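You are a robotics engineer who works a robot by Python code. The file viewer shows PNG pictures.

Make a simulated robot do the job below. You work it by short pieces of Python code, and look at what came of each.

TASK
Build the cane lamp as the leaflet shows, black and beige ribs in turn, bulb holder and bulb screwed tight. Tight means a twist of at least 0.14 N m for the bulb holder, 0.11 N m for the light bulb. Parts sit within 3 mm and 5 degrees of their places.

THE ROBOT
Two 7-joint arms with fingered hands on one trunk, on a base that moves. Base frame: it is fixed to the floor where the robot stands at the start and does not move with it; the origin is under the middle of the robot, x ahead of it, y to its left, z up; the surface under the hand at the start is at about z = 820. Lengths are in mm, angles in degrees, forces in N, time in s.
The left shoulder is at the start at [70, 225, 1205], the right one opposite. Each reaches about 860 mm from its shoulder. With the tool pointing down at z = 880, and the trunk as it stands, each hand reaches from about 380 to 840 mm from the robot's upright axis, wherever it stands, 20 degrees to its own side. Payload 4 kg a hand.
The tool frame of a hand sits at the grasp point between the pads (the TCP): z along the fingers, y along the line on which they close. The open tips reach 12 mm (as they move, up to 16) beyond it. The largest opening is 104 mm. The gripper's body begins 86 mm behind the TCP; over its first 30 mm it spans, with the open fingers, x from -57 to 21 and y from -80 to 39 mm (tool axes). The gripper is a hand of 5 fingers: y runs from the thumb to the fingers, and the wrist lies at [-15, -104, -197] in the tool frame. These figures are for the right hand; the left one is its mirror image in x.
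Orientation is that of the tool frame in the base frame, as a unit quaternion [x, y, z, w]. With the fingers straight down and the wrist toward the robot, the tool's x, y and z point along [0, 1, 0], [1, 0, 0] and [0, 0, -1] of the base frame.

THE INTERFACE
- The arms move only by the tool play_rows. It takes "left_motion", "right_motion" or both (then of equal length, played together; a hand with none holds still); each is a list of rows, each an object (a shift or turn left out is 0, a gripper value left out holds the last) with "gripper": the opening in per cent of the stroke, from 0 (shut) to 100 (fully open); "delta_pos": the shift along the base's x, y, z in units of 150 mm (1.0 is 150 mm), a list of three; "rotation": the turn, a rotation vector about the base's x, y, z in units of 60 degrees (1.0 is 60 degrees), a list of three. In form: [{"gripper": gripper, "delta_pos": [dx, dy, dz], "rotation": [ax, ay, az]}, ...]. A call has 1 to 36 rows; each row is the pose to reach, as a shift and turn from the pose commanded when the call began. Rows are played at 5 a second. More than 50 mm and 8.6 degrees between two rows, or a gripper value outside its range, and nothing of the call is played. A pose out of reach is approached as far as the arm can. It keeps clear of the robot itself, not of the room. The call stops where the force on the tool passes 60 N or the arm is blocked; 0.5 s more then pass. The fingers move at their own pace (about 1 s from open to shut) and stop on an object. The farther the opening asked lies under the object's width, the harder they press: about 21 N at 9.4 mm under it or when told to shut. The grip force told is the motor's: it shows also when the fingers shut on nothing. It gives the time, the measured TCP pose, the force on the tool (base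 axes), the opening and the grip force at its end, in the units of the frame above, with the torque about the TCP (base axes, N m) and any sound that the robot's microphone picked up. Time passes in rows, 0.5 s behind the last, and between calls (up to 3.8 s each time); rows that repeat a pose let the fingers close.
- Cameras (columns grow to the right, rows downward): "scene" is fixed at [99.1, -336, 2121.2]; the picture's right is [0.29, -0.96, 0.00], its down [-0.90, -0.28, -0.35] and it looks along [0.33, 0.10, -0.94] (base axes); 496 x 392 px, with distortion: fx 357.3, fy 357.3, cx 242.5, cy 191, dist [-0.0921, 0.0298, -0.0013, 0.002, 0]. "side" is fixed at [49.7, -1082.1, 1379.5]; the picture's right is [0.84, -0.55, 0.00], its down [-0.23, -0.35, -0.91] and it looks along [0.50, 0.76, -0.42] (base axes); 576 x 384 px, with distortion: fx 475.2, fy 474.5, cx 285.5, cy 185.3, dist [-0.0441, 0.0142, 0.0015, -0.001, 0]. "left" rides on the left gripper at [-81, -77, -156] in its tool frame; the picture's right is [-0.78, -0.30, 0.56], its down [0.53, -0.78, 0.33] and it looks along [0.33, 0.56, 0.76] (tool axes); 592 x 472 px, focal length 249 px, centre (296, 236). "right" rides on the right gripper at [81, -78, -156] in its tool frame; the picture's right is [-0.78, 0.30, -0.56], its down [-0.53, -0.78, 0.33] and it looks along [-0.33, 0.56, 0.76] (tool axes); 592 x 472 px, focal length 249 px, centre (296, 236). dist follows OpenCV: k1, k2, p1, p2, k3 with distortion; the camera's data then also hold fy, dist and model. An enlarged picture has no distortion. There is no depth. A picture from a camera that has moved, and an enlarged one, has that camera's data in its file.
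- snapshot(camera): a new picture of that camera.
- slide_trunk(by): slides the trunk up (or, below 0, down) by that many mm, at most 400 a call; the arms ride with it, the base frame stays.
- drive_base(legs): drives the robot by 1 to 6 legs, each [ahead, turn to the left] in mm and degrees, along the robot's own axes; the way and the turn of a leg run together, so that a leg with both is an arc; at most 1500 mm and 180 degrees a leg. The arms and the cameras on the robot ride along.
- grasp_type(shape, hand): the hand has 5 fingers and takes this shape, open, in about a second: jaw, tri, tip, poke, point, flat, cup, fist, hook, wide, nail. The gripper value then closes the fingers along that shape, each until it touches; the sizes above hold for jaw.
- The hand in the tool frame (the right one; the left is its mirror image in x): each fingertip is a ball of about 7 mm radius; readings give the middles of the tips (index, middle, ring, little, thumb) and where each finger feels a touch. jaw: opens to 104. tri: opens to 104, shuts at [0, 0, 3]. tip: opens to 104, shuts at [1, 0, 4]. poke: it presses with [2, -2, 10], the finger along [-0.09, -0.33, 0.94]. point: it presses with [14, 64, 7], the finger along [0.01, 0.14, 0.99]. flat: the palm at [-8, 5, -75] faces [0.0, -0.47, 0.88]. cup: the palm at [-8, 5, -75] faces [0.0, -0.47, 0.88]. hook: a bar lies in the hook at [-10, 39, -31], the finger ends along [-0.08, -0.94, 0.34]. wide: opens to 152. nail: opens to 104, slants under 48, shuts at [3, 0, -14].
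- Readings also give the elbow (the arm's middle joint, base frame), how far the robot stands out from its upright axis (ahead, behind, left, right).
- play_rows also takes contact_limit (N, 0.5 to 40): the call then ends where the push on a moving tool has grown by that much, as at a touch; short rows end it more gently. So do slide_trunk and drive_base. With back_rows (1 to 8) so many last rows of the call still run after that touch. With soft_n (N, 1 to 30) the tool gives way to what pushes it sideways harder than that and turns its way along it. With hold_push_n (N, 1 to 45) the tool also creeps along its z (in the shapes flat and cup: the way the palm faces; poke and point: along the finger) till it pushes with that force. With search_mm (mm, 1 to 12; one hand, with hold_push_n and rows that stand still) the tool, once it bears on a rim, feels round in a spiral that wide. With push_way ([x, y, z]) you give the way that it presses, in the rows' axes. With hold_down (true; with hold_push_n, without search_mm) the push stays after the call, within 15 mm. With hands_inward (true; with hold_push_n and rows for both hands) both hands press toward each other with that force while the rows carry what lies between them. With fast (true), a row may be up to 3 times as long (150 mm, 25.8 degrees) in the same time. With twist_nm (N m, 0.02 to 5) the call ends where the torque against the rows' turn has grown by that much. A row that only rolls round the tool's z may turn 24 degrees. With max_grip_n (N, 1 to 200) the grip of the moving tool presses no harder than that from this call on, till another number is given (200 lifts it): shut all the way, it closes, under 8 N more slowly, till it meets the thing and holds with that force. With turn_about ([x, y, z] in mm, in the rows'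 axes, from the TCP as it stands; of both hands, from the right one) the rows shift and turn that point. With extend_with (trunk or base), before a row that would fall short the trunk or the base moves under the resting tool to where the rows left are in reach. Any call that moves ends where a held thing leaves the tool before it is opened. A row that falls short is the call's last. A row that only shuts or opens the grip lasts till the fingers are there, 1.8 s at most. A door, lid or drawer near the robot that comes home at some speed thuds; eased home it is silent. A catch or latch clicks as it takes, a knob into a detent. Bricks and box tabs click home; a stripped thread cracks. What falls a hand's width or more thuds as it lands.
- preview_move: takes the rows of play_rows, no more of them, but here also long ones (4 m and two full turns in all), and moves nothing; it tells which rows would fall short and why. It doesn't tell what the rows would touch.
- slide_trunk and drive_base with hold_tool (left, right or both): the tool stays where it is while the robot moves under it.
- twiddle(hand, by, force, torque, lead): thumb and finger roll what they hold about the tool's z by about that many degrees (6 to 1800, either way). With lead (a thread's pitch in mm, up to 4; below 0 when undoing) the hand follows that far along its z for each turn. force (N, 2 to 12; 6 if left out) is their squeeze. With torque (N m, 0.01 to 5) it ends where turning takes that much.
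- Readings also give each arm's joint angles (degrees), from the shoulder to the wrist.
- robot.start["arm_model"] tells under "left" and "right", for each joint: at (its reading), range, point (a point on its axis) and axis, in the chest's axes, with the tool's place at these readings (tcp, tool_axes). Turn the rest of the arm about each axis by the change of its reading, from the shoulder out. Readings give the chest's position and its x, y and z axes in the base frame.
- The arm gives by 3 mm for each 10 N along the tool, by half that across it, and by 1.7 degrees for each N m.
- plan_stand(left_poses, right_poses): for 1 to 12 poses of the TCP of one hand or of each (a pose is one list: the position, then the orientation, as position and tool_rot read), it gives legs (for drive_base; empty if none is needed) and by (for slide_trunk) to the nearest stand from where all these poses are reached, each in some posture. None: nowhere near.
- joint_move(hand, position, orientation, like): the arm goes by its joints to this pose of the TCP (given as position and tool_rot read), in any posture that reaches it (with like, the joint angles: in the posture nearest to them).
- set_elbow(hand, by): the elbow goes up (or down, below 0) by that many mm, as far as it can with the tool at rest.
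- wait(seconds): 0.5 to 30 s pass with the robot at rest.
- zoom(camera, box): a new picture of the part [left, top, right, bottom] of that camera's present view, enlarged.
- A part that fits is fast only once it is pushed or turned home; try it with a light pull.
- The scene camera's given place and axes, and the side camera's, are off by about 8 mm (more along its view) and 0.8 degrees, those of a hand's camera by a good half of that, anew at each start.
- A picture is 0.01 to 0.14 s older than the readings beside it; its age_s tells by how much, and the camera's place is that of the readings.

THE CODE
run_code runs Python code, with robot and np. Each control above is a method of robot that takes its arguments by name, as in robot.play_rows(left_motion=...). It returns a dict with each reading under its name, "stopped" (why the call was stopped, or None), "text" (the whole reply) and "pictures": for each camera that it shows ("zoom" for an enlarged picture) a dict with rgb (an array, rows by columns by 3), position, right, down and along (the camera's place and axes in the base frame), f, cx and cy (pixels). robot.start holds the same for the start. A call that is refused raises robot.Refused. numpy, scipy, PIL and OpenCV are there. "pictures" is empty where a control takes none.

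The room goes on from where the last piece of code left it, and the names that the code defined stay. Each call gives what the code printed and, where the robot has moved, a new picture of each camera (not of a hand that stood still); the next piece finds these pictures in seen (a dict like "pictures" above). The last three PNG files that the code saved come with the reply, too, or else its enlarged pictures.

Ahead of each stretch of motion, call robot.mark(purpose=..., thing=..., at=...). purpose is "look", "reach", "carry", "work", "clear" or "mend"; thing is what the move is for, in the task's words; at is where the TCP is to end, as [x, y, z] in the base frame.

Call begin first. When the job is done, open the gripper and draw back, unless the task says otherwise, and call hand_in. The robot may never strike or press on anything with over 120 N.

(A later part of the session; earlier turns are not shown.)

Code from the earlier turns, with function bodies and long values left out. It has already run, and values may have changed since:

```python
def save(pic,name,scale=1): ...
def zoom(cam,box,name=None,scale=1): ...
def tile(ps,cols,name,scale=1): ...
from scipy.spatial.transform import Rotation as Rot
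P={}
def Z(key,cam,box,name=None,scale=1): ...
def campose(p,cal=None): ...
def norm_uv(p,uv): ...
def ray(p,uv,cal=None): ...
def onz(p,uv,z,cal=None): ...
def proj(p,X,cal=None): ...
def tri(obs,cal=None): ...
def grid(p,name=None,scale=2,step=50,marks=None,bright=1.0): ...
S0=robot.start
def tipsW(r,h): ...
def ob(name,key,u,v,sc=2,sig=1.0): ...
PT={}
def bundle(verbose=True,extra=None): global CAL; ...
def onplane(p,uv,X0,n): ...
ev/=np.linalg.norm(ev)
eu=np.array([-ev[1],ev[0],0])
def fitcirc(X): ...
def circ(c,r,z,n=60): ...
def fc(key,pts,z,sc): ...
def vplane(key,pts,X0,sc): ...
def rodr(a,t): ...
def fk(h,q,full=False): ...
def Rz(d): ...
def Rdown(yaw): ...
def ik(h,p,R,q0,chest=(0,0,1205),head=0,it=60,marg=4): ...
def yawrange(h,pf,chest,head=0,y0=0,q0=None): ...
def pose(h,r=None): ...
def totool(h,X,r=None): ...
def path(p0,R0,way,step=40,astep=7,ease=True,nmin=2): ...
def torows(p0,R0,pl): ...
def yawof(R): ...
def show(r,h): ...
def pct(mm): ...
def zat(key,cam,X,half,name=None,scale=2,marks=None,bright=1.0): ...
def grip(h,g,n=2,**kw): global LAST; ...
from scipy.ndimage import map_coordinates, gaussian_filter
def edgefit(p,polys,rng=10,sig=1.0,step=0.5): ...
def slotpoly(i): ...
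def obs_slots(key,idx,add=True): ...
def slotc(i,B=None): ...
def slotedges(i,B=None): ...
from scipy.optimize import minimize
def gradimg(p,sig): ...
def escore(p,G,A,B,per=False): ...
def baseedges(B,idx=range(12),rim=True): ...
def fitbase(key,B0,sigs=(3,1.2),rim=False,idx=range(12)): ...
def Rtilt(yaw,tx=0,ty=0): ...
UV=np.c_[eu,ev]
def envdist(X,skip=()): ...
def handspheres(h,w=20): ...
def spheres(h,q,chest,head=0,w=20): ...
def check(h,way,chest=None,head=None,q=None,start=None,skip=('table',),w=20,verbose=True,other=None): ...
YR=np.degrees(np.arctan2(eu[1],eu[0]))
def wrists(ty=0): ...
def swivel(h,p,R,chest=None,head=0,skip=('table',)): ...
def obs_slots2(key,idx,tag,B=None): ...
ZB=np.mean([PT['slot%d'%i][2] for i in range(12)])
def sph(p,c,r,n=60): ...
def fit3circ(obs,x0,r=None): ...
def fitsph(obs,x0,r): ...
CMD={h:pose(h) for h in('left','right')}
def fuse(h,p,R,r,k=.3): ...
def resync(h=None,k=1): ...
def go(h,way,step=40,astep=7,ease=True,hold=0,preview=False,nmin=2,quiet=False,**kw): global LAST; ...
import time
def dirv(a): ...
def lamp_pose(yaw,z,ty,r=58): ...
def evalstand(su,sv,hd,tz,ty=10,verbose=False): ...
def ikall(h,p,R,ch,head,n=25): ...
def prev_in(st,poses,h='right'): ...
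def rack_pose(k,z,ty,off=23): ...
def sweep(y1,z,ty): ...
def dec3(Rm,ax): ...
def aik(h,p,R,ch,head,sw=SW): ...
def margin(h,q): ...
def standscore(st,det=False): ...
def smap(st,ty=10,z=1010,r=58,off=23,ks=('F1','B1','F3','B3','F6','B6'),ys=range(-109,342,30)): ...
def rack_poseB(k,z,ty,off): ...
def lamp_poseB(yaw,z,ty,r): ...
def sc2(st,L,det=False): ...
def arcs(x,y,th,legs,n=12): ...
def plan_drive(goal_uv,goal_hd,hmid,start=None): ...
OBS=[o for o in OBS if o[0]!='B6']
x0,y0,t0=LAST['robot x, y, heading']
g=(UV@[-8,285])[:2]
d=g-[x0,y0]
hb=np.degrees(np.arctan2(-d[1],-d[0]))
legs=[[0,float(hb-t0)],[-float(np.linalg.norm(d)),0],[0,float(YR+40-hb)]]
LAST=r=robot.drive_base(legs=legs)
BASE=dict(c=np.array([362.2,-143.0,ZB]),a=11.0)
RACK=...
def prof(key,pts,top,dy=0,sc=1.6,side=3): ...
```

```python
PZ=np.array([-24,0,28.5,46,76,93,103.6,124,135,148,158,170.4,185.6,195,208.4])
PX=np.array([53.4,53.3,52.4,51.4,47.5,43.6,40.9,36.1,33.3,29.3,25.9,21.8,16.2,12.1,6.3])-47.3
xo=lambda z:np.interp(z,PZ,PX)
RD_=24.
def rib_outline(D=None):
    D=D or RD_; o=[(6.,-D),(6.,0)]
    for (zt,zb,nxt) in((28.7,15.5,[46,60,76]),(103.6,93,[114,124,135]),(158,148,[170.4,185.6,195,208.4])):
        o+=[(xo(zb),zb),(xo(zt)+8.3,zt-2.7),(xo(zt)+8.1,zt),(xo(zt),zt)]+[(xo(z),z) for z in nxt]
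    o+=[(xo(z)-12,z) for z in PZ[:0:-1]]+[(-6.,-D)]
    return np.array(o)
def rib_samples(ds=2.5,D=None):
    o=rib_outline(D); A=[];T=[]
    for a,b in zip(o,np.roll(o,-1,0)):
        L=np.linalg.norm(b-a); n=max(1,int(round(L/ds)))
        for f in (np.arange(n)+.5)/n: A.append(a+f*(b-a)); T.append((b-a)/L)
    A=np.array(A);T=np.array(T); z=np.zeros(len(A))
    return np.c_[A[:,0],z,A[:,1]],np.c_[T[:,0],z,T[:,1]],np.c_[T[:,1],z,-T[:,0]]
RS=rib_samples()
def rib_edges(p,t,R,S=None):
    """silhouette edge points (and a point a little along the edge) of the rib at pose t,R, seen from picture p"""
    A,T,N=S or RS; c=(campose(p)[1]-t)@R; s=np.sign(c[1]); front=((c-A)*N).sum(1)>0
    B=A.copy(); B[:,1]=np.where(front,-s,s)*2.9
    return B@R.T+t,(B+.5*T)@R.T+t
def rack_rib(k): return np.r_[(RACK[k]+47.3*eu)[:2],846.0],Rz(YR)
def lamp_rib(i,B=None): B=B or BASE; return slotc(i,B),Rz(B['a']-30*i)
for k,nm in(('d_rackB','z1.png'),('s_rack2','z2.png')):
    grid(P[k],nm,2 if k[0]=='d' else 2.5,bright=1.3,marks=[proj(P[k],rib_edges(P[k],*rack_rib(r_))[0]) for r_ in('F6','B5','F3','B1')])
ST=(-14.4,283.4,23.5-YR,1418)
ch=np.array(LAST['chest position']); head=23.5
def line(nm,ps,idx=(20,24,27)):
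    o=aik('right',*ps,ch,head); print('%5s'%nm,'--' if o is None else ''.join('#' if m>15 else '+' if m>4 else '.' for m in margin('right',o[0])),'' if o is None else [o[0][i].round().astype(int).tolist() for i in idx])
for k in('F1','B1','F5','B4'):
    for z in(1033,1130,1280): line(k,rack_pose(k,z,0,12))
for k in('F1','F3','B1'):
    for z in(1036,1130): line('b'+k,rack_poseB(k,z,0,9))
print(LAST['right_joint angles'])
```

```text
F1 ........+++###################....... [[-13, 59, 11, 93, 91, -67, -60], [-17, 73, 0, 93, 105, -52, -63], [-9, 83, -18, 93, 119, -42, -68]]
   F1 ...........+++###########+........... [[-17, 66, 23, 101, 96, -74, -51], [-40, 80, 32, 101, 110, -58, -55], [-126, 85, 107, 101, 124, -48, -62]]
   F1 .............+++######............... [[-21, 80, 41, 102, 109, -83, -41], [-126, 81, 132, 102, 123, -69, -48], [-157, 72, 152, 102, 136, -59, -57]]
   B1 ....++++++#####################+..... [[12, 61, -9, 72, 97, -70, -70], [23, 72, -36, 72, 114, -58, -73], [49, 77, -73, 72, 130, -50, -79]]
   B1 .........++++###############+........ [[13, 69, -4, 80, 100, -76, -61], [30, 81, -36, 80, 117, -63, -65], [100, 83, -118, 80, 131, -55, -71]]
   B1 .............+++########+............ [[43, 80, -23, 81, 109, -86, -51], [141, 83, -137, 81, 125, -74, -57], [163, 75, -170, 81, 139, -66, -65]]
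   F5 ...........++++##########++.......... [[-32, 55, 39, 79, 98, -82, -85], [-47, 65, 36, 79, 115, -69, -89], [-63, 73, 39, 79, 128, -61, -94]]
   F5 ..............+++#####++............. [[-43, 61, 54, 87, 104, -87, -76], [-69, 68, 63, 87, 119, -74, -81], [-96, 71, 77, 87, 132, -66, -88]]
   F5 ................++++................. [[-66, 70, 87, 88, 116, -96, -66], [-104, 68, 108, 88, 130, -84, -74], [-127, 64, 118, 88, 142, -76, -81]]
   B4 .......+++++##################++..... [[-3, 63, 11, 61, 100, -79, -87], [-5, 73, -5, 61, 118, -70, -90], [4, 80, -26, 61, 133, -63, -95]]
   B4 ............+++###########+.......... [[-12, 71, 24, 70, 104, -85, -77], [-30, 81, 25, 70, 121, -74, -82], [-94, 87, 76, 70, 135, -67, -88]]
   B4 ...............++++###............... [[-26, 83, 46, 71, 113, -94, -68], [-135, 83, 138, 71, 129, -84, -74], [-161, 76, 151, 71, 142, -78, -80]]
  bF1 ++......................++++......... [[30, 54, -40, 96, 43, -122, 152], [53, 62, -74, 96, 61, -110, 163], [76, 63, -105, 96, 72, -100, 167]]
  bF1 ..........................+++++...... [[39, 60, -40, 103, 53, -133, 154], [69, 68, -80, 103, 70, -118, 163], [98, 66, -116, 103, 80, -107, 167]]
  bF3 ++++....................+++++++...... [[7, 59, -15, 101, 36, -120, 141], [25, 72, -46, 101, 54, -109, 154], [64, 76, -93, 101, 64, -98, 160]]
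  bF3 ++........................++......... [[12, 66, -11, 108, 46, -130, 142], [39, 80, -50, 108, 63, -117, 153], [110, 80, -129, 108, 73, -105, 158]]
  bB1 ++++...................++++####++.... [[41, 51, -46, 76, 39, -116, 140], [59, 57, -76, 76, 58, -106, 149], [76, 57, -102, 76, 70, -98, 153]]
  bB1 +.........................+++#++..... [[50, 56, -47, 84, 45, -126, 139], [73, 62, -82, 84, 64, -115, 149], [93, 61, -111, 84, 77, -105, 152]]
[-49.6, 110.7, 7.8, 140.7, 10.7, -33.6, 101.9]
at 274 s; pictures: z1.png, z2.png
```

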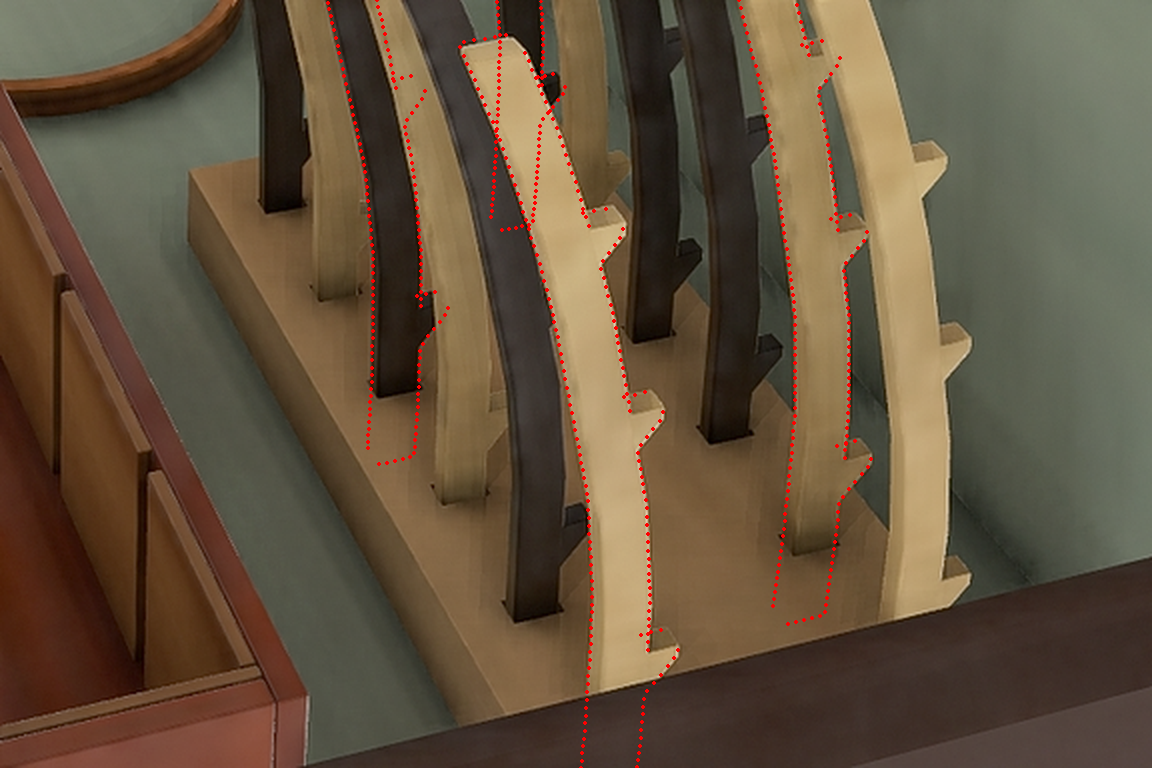

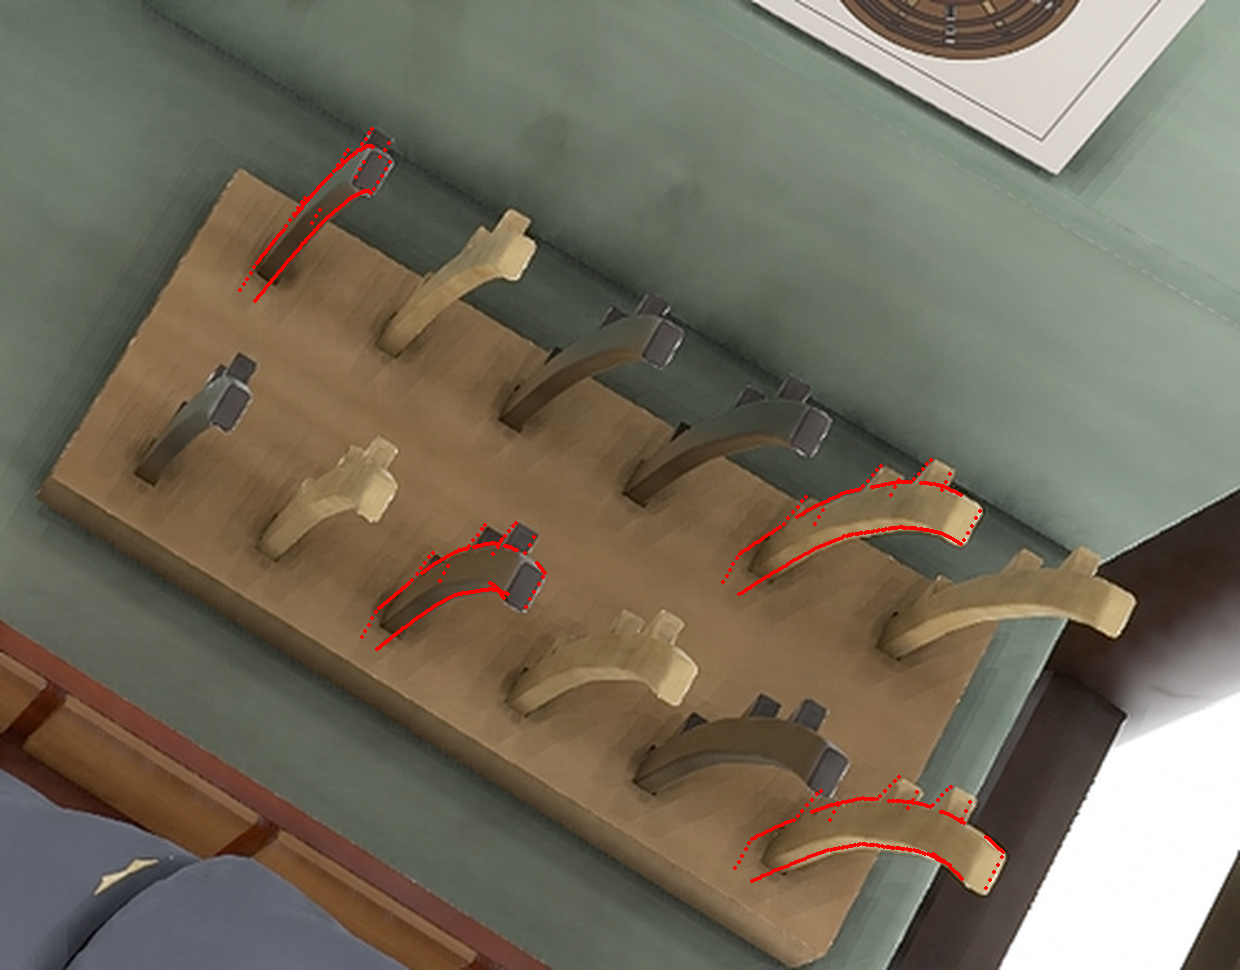

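```python
RIBS={k:rack_rib(k) for k in RACK}   # every rib's pose (t,R), in the rack or in the lamp
RC=rib_samples(5)[0]
def ribcloud(skip=()): 
    L=[RC@R.T+t for k,(t,R) in RIBS.items() if k not in skip]; return np.concatenate(L)
from scipy.spatial import cKDTree
def handspheres(h,w=20):
    s=1 if h=='right' else -1; y=w/2+7
    L=[((0,y,3.5),7.2,'itip'),((0,-y,3),8.5,'ttip'),((1,y*.8+12,-10),8.5,'idip'),((2,y*.65+18,-22),8,'imid'),((2.5,y*.5+24,-34),9.5,'ipip'),((4,y*.25+26,-55),10,'iprox'),((0,-y*.85-10,-14),10.5,'tIP'),((0,-y*.7-19,-32),9.5,'tprox'),((0,-y*.5-28,-50),13.5,'tmcp'),((0,-44,-68),17,'tmeta'),((0,-48,-88),22,'thenar'),
       ((8,27,-76),13,'imcp'),((-7,33,-29),8.5,'mpip'),((-7.5,18,-29),7.5,'mmid'),((-8,4,-29),8,'mdip'),((-9,-4,-50),7.5,'mtip'),((-25,32,-34),9,'rpip'),((-25,2,-35),8,'rdip'),((-42,26,-44),9,'lpip'),((-39,3,-44),8,'ldip'),((-45,15,-85),13,'lmcp'),((-17,0,-104),34,'palm'),((-17,-35,-122),38,'palm2'),((-15,-70,-152),48,'flange'),((81,-78,-160),28,'cam'),((45,-85,-170),18,'stalk')]
    return np.array([[s*p[0],p[1],p[2]] for p,r,n in L]),np.array([r for p,r,n in L]),[n for p,r,n in L]
def check2(way,held=None,rel=None,start=None,w=16,h='right',skipribs=(),fine=3,lim=25,q=None):
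    """clearance of hand and held rib along a path; rel=(t,R) of the rib in the tool frame"""
    tree=cKDTree(ribcloud(((held,) if held else ())+tuple(skipribs))); worst={}; pl=path(*(start or CMD[h]),way,step=40/fine,astep=7/fine,ease=False)
    def upd(n,v,what,k):
        if v<worst.get(n,(1e9,))[0]: worst[n]=(round(float(v),1),what,'%d/%d'%(k+1,len(pl)))
    q=np.array(LAST[h+'_joint angles'] if q is None else q); chs=np.array(LAST['chest position']); hd=np.degrees(np.arctan2(LAST['chest axes'][0][1],LAST['chest axes'][0][0])); em=0
    for k,(p,R,g) in enumerate(pl):
        ww=w if g is None else g*1.04
        X,r,n=handspheres(h,ww); X=X@R.T+p
        if k%fine==fine-1:
            q,e=ik(h,p,R,q,chs,hd,30); em=max(em,e); X2,r2,n2=spheres(h,q,chs,hd,ww); X=np.r_[X,X2[len(r):]]; n=n+n2[len(r):]; r=np.r_[r,r2[len(r):]]
        D=envdist(X,('table',)); D['ribs']=tree.query(X)[0]-3
        for o,d in D.items(): i=np.argmin(d-r); upd('hand-'+o,(d-r)[i],n[i],k)
        if held:
            Y=(RC@rel[1].T+rel[0])@R.T+p; D=envdist(Y,('table','rack')); D['ribs']=tree.query(Y)[0]-3
            for o,d in D.items(): upd('rib-'+o,d.min()-3,'',k)
    print('  ik %.0f'%em,q.round(),sorted([(v,o) for o,v in worst.items() if v[0]<lim])); return q
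def grasp_pose(k,depth,ty,out=1.0,flip=False):
    t,R=RIBS[k]; z=208.4-depth; c=t+R@np.array([xo(z)-6+out,0,z]); yaw=np.degrees(np.arctan2(R[1,0],R[0,0]))
    Rt=Rtilt(yaw+(-90 if flip else 90),0,ty); return c-Rt@np.array([0.3,0,3.3]),Rt
G=grasp_pose('F1',25,0)
way=[(np.r_[(UV@[520,300])[:2],1110],Rtilt(55,0,6),pct(16)),(G[0]+[0,0,45],G[1],pct(16))]
q=check2(way); go('right',way,preview=True)
qt=aik('right',G[0]+[0,0,45],G[1],ch,head,np.array([80.]))[0][0]; print(qt)
q0=np.array(LAST['right_joint angles'])
for f in np.linspace(0,1,6): print((Rz(head)@fk('right',q0+f*(qt-q0))[0]+ch)@np.c_[UV,[0,0,1]])
```

```text
ik 0 [-33. 115. -17. 100.   2.  27.  74.] [((15.3, 'ttip', '19/19'), 'hand-ribs')]
8 every row is in reach
[-19.83  69.    13.9   97.42  99.78 -62.62 -56.68]
[ 411.27  231.37 1096.65]
[ 507.64  273.26 1090.63]
[ 565.38  324.97 1087.05]
[ 589.07  364.41 1081.12]
[ 593.35  378.26 1075.5 ]
[ 593.68  365.01 1077.71]
at 274 s; pictures: scene, side
```

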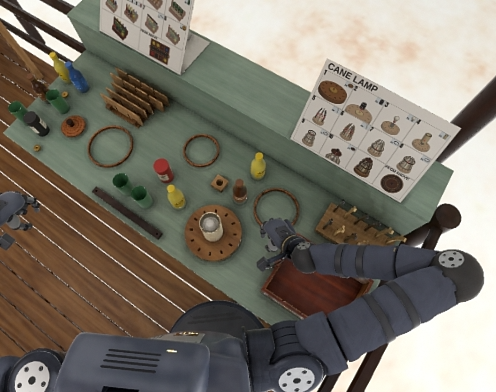

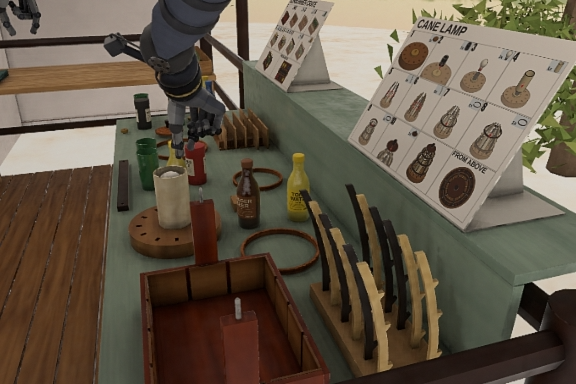

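```python
robot.mark(purpose='reach',thing='black rib',at=G[0].tolist())
tp=G[0]+[0,0,72]; qt=aik('right',tp,G[1],ch,head,np.array([80.]))[0][0]
LAST=r=robot.joint_move(hand='right',position=tp.tolist(),orientation=Rot.from_matrix(G[1]).as_quat().tolist(),like=qt.tolist()); fuse('right',tp,G[1],r); show(r,'right'); print(r['right_joint angles'],r['right_elbow'],r['chest position'])
def cgrad(p,sig):
    a=np.log(np.asarray(p['rgb']).astype(float)+10); L=a.mean(2); ch_=[L,1.5*(a[...,0]-a[...,1]),1.5*(a[...,2]-a[...,1])]; out=[]
    for g in ch_:
        gy,gx=np.gradient(gaussian_filter(g,sig)); out.append((gx,gy))
    return out
def cscore(p,G,A,B):
    a=proj(p,A); b=proj(p,B); d=b-a; n=np.c_[-d[:,1],d[:,0]]/(np.linalg.norm(d,axis=1)[:,None]+1e-9); q=(a-.5).T[::-1]
    v=sum((map_coordinates(gx,q,order=1)*n[:,0]+map_coordinates(gy,q,order=1)*n[:,1])**2 for gx,gy in G)
    return (v+1e-8)**.25
def ribview(key,cam,t,R,name=None,zr=(-24,208),pad=1.25,scale=2,bright=1.4,extra=()):
    if cam in('scene','side'): p=P['0'+cam]
    else:
        pp,Rr=pose(cam); p0,R0=pose(cam,S0); q=P['0'+cam]; D=Rr@R0.T; p=dict(q); p['position']=pp+D@(q['position']-p0)
        for k in('right','down','along'): p[k]=D@q[k]
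    X=RC[(RC[:,2]>=zr[0]-1)&(RC[:,2]<=zr[1])]@R.T+t; u=proj(p,X); H,W=p['rgb'].shape[:2]; c=(u.min(0)+u.max(0))/2; e=(u.max(0)-u.min(0))/2
    half=max(e[0]*pad,e[1]*pad*W/H,W/12); hv=half*H/W; c=np.clip(c,[half,hv],[W-half,H-hv])
    return Z(key,cam,[round(c[0]-half),round(c[1]-hv),round(c[0]+half),round(c[1]+hv)])
def ribov(key,poses,name=None,scale=2,bright=1.4,extra=()):
    p=P[key]; return grid(p,name,scale,bright=bright,marks=[proj(p,rib_edges(p,t,R)[0][::2]) for t,R in poses]+[(proj(p,x),(0,255,0)) for x in extra])
ribview('r_k1','right',*RIBS['F1']); ribov('r_k1',[RIBS['F1'],RIBS['B1']],'z1.png',extra=[tipsW(r,'right')]);
```

```text
right t 277.0 p [ 467.6 -515.8 1104.9] yaw 73.7 z [ 0.  0. -1.] F [-0.2, -1.2, 0.1] M [0.0, 0.01, 0.0] w 23.6 gf 0.1 stop: None
[-24.6, 72.4, 19.6, 99.5, 102.9, -62.9, -55.0] [167.7, -743.1, 1322.1] [-92.7, -267.5, 1418.2]
at 277 s; pictures: scene, right, side, z1.png
```

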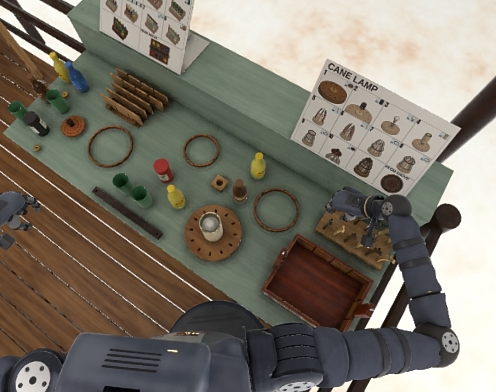

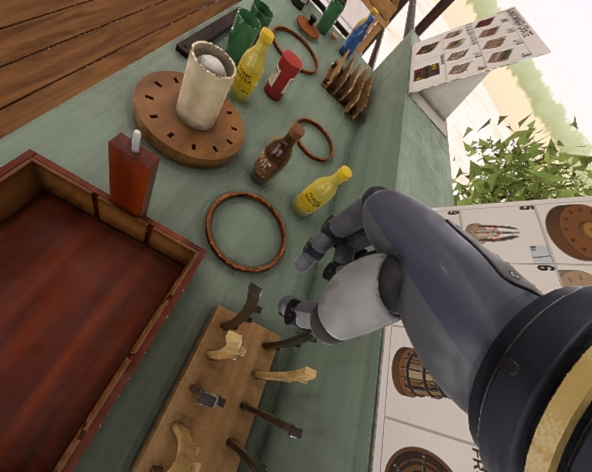

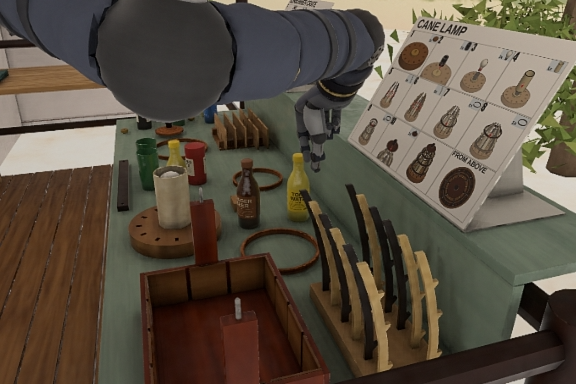

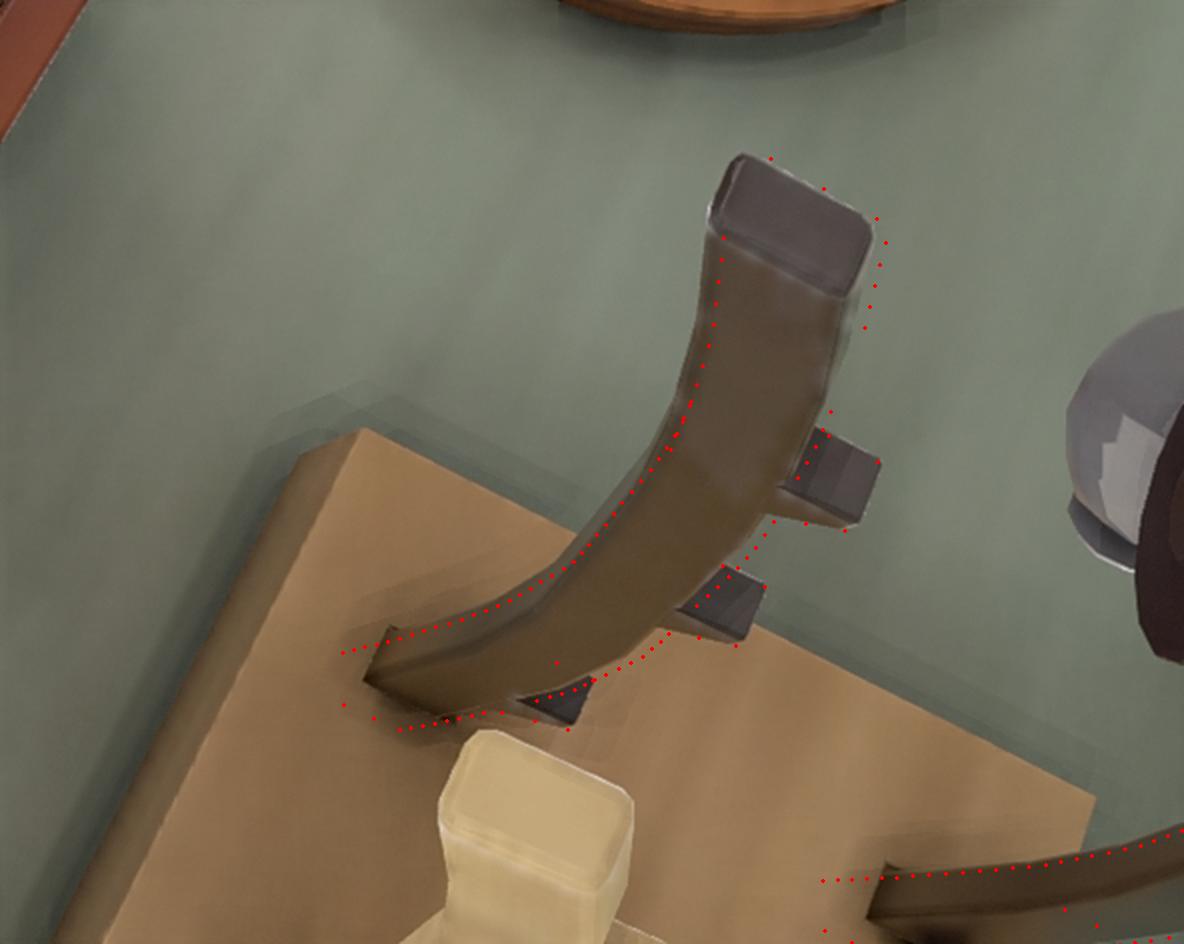

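```python
G=grasp_pose('F1',25,0,out=0.5)
way=[(G[0]+[0,0,35],G[1],pct(17)),(G[0],G[1],pct(17))]; check2(way)
r=go('right',way,step=22)
r=grip('right',0,2,max_grip_n=12); print(r['right_fingertips']); resync('right',.3)
ribview('r_k2','right',*RIBS['F1']); ribov('r_k2',[RIBS['F1']],'z1.png',extra=[tipsW(r,'right')])
ribview('d_k6','side',*RIBS['F1'],zr=(130,208),pad=1.6); ribov('d_k6',[RIBS['F1']],'z2.png',extra=[tipsW(r,'right')]);
```

```text
ik 0 [-16.  65.   7.  94.  97. -60. -61.] [((4.1, 'ttip', '5/6'), 'hand-ribs')]
right t 278.4 p [ 463.7 -517.6 1032.9] yaw 73.7 z [-0.  0. -1.] F [0.5, -0.6, -0.8] M [-0.02, 0.01, 0.01] w 15.1 gf 0.1 stop: None
   | right joints allow a turn about the tool's z of: [140.0, -140.0]
right t 280.5 p [ 465.6 -518.  1030.5] yaw 73.7 z [-0.  0. -1.] F [1.0, -0.2, 0.1] M [-0.04, 0.0, -0.08] w 2.8 gf 12.4 stop: None
   | right_mean force: [0.49, -0.28, -0.03]
   | right_touch: [[2.5, 4.2, 3.8], -, -, -, [0.8, -2.7, 2.9]]
   | right joints allow a turn about the tool's z of: [140.0, -140.0]
[[3.6, 8.0, 3.2], [-9.5, -2.8, -57.7], [-25.2, -5.6, -65.0], [-37.1, -6.1, -69.9], [1.3, -10.1, 3.4]]
at 281 s; pictures: scene, right, side, z1.png, z2.png
```

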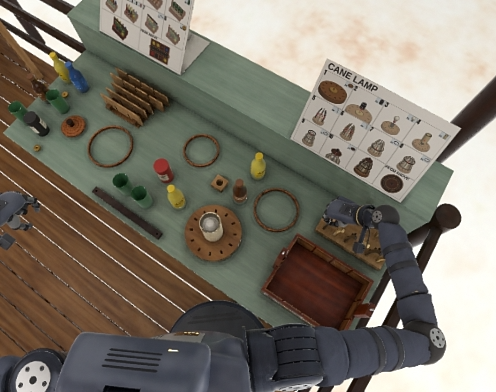

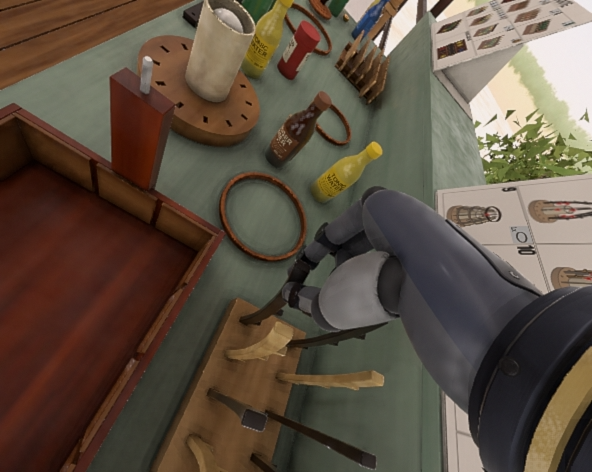

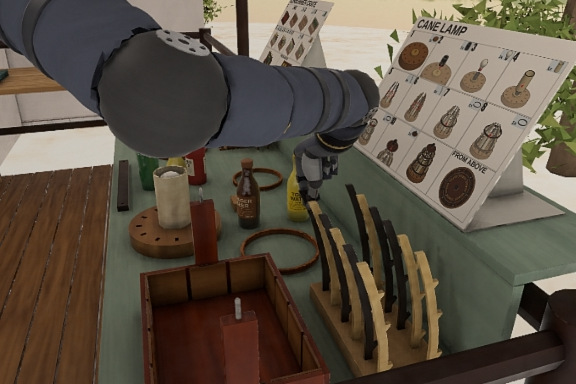

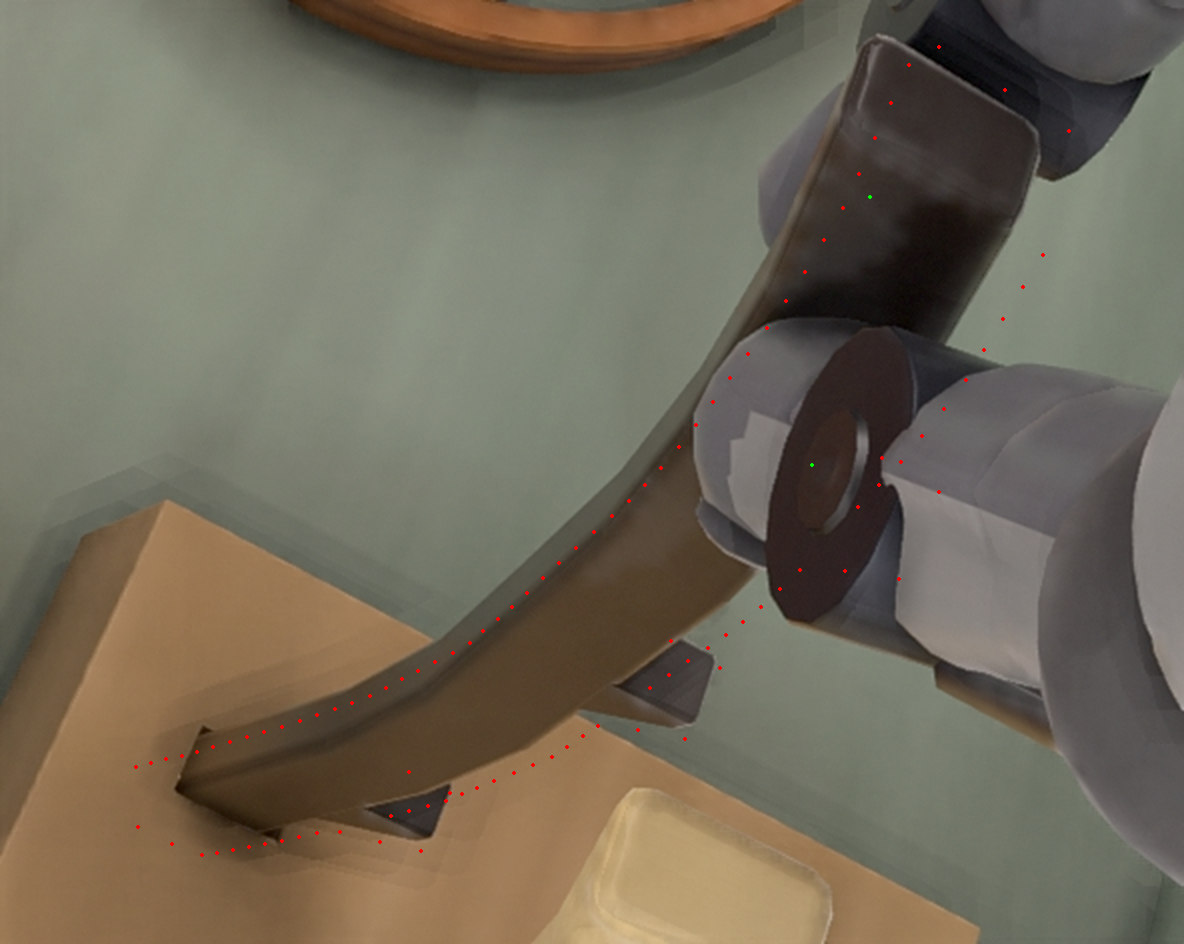

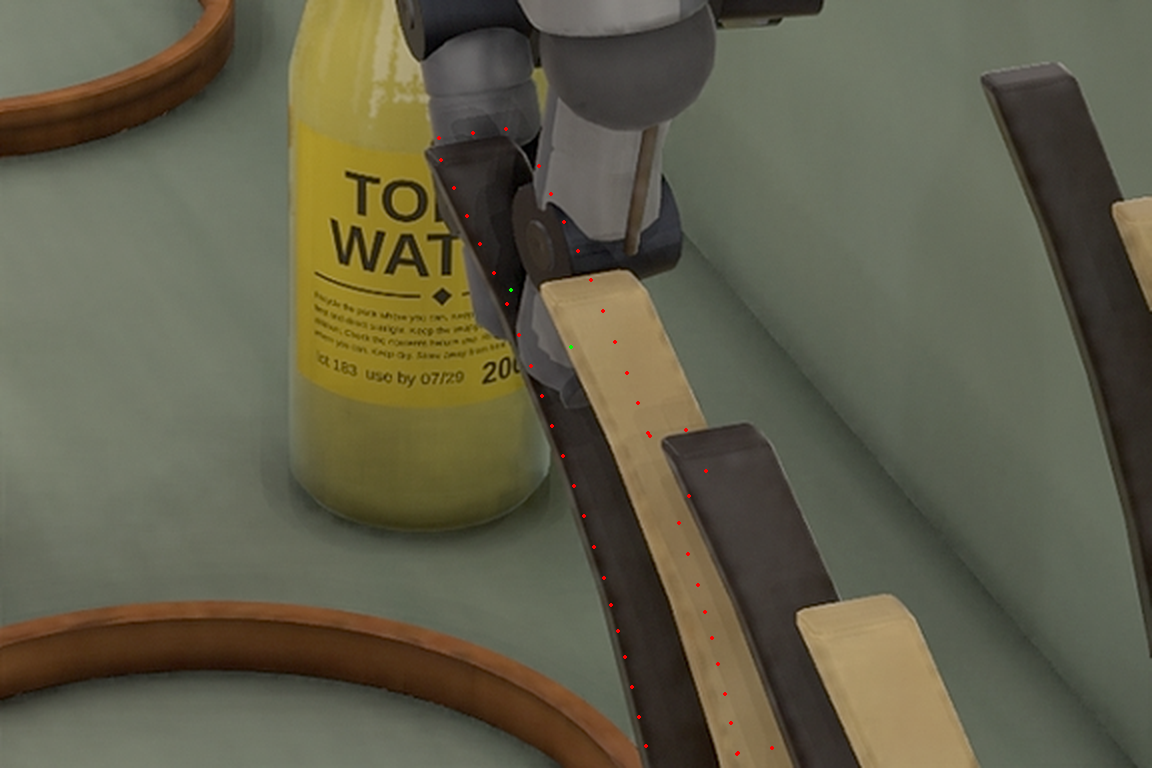

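```python
robot.mark(purpose='carry',thing='black rib',at=np.r_[(BASE['c']+46*dirv(11-90))[:2],1040].tolist())
p,R=CMD['right']; t,Rr=RIBS['F1']; REL=((t-2*eu-p)@R,R.T@Rr)
r=go('right',[(p+[0,0,30],R)],step=5,ease=False,contact_limit=5); print(r['right_fingertips'])
if not r['stopped']: r=go('right',[(p+[0,0,60],R),(p+[0,0,95]-40*ev,R)],step=25); print(r['right_fingertips'])
def held_pose(rel=None,h='right'):
    rel=rel or REL; p,R=pose(h); return p+R@rel[0],R@rel[1]
hp=held_pose()
ribview('r_k3','right',*hp,pad=1.4); ribov('r_k3',[hp],'z1.png',extra=[tipsW(r,'right')])
ribview('d_k7','side',*hp); ribov('d_k7',[hp],'z2.png',extra=[tipsW(r,'right')]);
```

```text
right t 282.3 p [ 465.2 -519.7 1063.6] yaw 73.7 z [-0.  0. -1.] F [-0.3, 0.4, -1.2] M [0.03, -0.01, 0.03] w 2.6 gf 11.9 stop: None
   | right_touch: [[2.5, 3.8, 3.2], -, -, -, [0.0, -3.1, 3.5]]
   | right joints allow a turn about the tool's z of: [190.0, -140.0]
[[3.6, 8.0, 3.2], [-8.9, -1.7, -58.8], [-25.6, -4.9, -66.4], [-36.5, -5.2, -71.2], [-0.5, -7.7, 3.1]]
right t 284.4 p [ 477.5 -480.2 1125.6] yaw 73.7 z [-0.  0. -1.] F [0.1, -0.3, -0.4] M [-0.03, -0.01, 0.01] w 4.3 gf 11.9 stop: None
   | right_touch: [[3.9, 4.4, 3.5], -, -, -, [3.0, -3.0, 2.9]]
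   | right joints allow a turn about the tool's z of: [70.0, -150.0]
[[3.6, 8.0, 3.2], [-8.9, -1.7, -58.8], [-25.6, -4.9, -66.4], [-36.5, -5.2, -71.2], [3.7, -9.4, 1.8]]
at 284 s; pictures: scene, right, side, z1.png, z2.png
```

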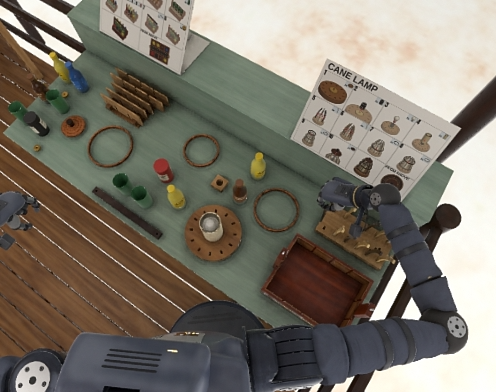

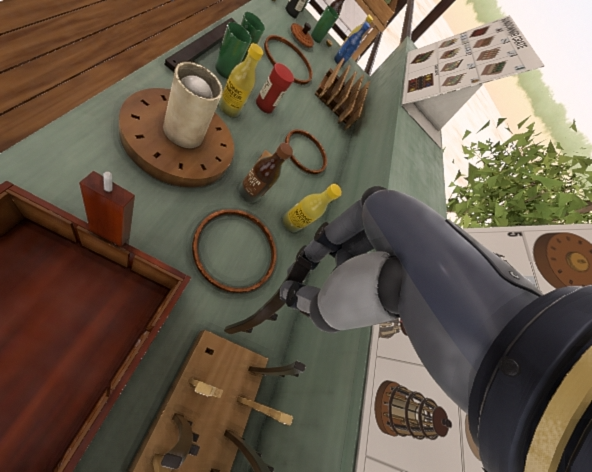

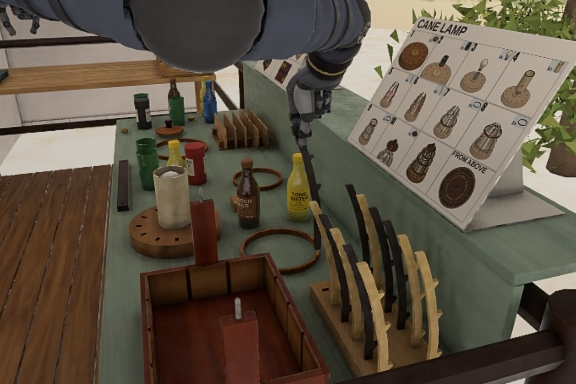

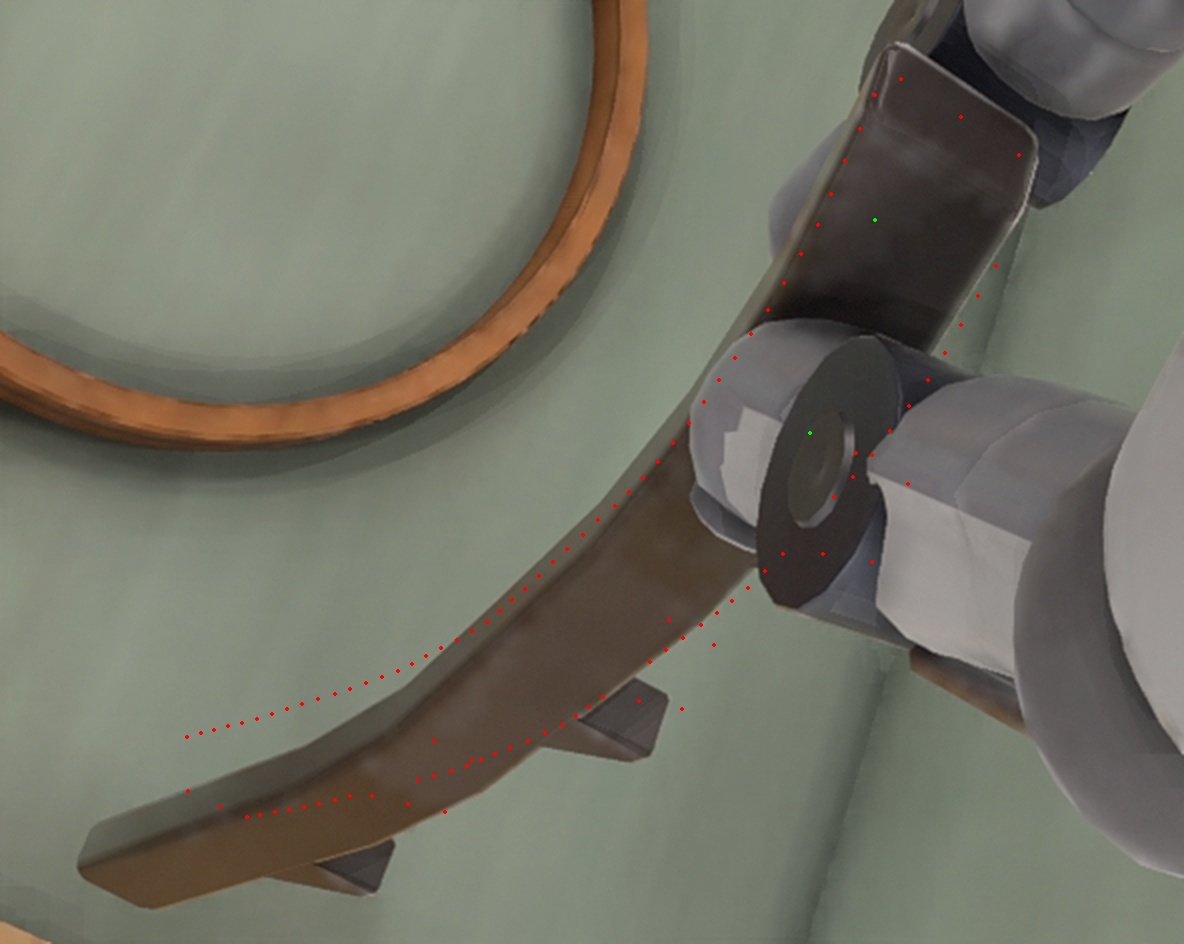

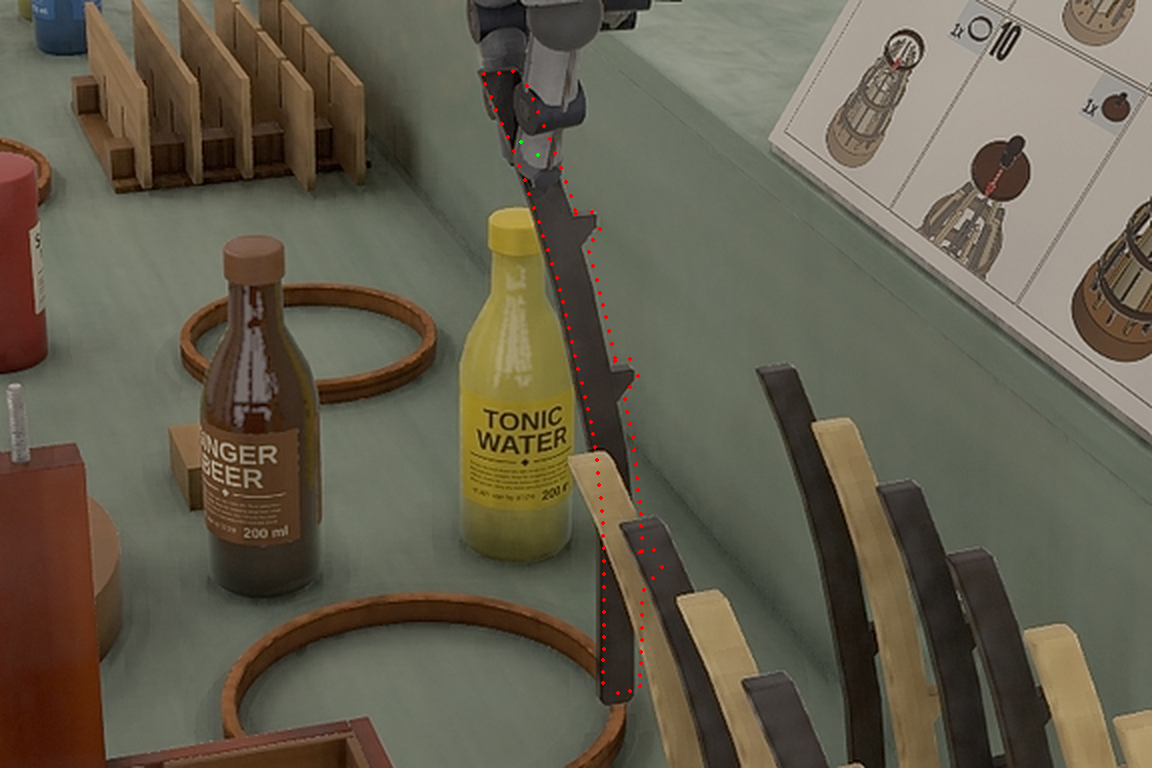

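```python
TH=2.9
def rib_edges(p,t,R,S=None,th=None):
    A,T,N=S or RS; c=(campose(p)[1]-t)@R; s=np.sign(c[1]); front=((c-A)*N).sum(1)>0
    B=A.copy(); B[:,1]=np.where(front,-s,s)*(th or TH)
    return B@R.T+t,(B+.5*T)@R.T+t
def fitrib(keys,t0,R0,piv,rng=(8,5),wts=None,prior=(2.5,2.5,2.0),S=None,verbose=True,zmask=None,th=None):
    """piv: point in the rib frame about which it turns. x=(roll,pitch,yaw deg, shift mm in the rib frame)"""
    S=S or RS; piv=np.asarray(piv,float); wts=wts or [1]*len(keys)
    if zmask: m=zmask(S[0][:,2]); S=tuple(a[m] for a in S)
    def ps(x):
        R=R0@Rot.from_rotvec(np.radians(x[:3])).as_matrix(); return t0+R0@(piv+x[3:6])-R@piv,R
    def mk(sigmm):
        Gs=[]
        for k in keys:
            p=P[k]; d=np.linalg.norm(campose(p)[1]-t0); Gs.append(cgrad(p,max(.9,sigmm*p['f']/d)))
        def f(x):
            t,R=ps(x); s=sum(w*cscore(P[k],G,*rib_edges(P[k],t,R,S,th)).mean() for k,G,w in zip(keys,Gs,wts))/sum(wts)
            return -s*(1-.01*(np.sum((x[3:6]/prior)**2)+(x[2]/6)**2))
        return f
    f=mk(.8); c=[]
    for a in np.arange(-rng[0],rng[0]+.01,.5):
        for b in np.arange(-rng[1],rng[1]+.01,.5): x=np.array([a,b,0,0,0,0.]); c.append((f(x),a,b))
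    c.sort(); best=[]; seen_=[]
    for v,a,b in c:
        if all(abs(a-a2)+abs(b-b2)>1.1 for a2,b2 in seen_): seen_.append((a,b))
        if len(seen_)==3: break
    f2=mk(.25)
    for a,b in seen_:
        x=np.array([a,b,0,0,0,0.])
        for ff,sc in((f,1),(f2,.4)): x=minimize(ff,x,method='Nelder-Mead',options=dict(initial_simplex=x+np.r_[np.zeros((1,6)),np.diag([.4,.4,3,1,1,1])*sc],xatol=.02,fatol=2e-5,maxfev=700)).x
        best.append((f2(x),x))
    best.sort(key=lambda b:b[0]); x=best[0][1]
    if verbose: print('  fit',x,[round(-b[0],3) for b in best])
    return ps(x)+(-best[0][0],)
def tilt(R):
    """lean of the rib: foot to the outside, foot to the left (deg), and its azimuth"""
    az=np.degrees(np.arctan2(R[1,0],R[0,0])); z=Rz(-az)@R[:,2]; return np.round([-np.degrees(z[0]),-np.degrees(z[1]),az],2)
PIV=lambda depth:np.array([xo(208.4-depth)-6,0,208.4-depth])
t0=time.time(); t,Rr,sc=fitrib(['r_k3','d_k7'],*hp,PIV(25)); print(t,tilt(Rr),time.time()-t0)
for D in(20,22,24,26):
    print(D,[round(fitrib(['r_k3','d_k7'],t,Rr,PIV(25),rng=(0,0),S=rib_samples(2.5,D),verbose=False,th=th)[2],4) for th in(2.7,3.0,3.3)])
ribov('r_k3',[(t,Rr)],'z1.png'); ribview('d_k8','side',t,Rr,zr=(-24,40),pad=1.5); ribov('d_k8',[(t,Rr)],'z2.png');
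```

```text
fit [-4.31  1.96 -0.56 -1.64 -0.39  1.15] [np.float64(0.4), np.float64(0.4), np.float64(0.4)]
[ 498.27 -501.24  940.05] [ -1.99  -4.33 -17.  ] 5.9886438846588135
20 [np.float64(0.4114), np.float64(0.4132), np.float64(0.3955)]
22 [np.float64(0.4048), np.float64(0.4069), np.float64(0.3896)]
24 [np.float64(0.4017), np.float64(0.4022), np.float64(0.3848)]
26 [np.float64(0.3999), np.float64(0.4005), np.float64(0.3829)]
at 284 s; pictures: z1.png, z2.png
```

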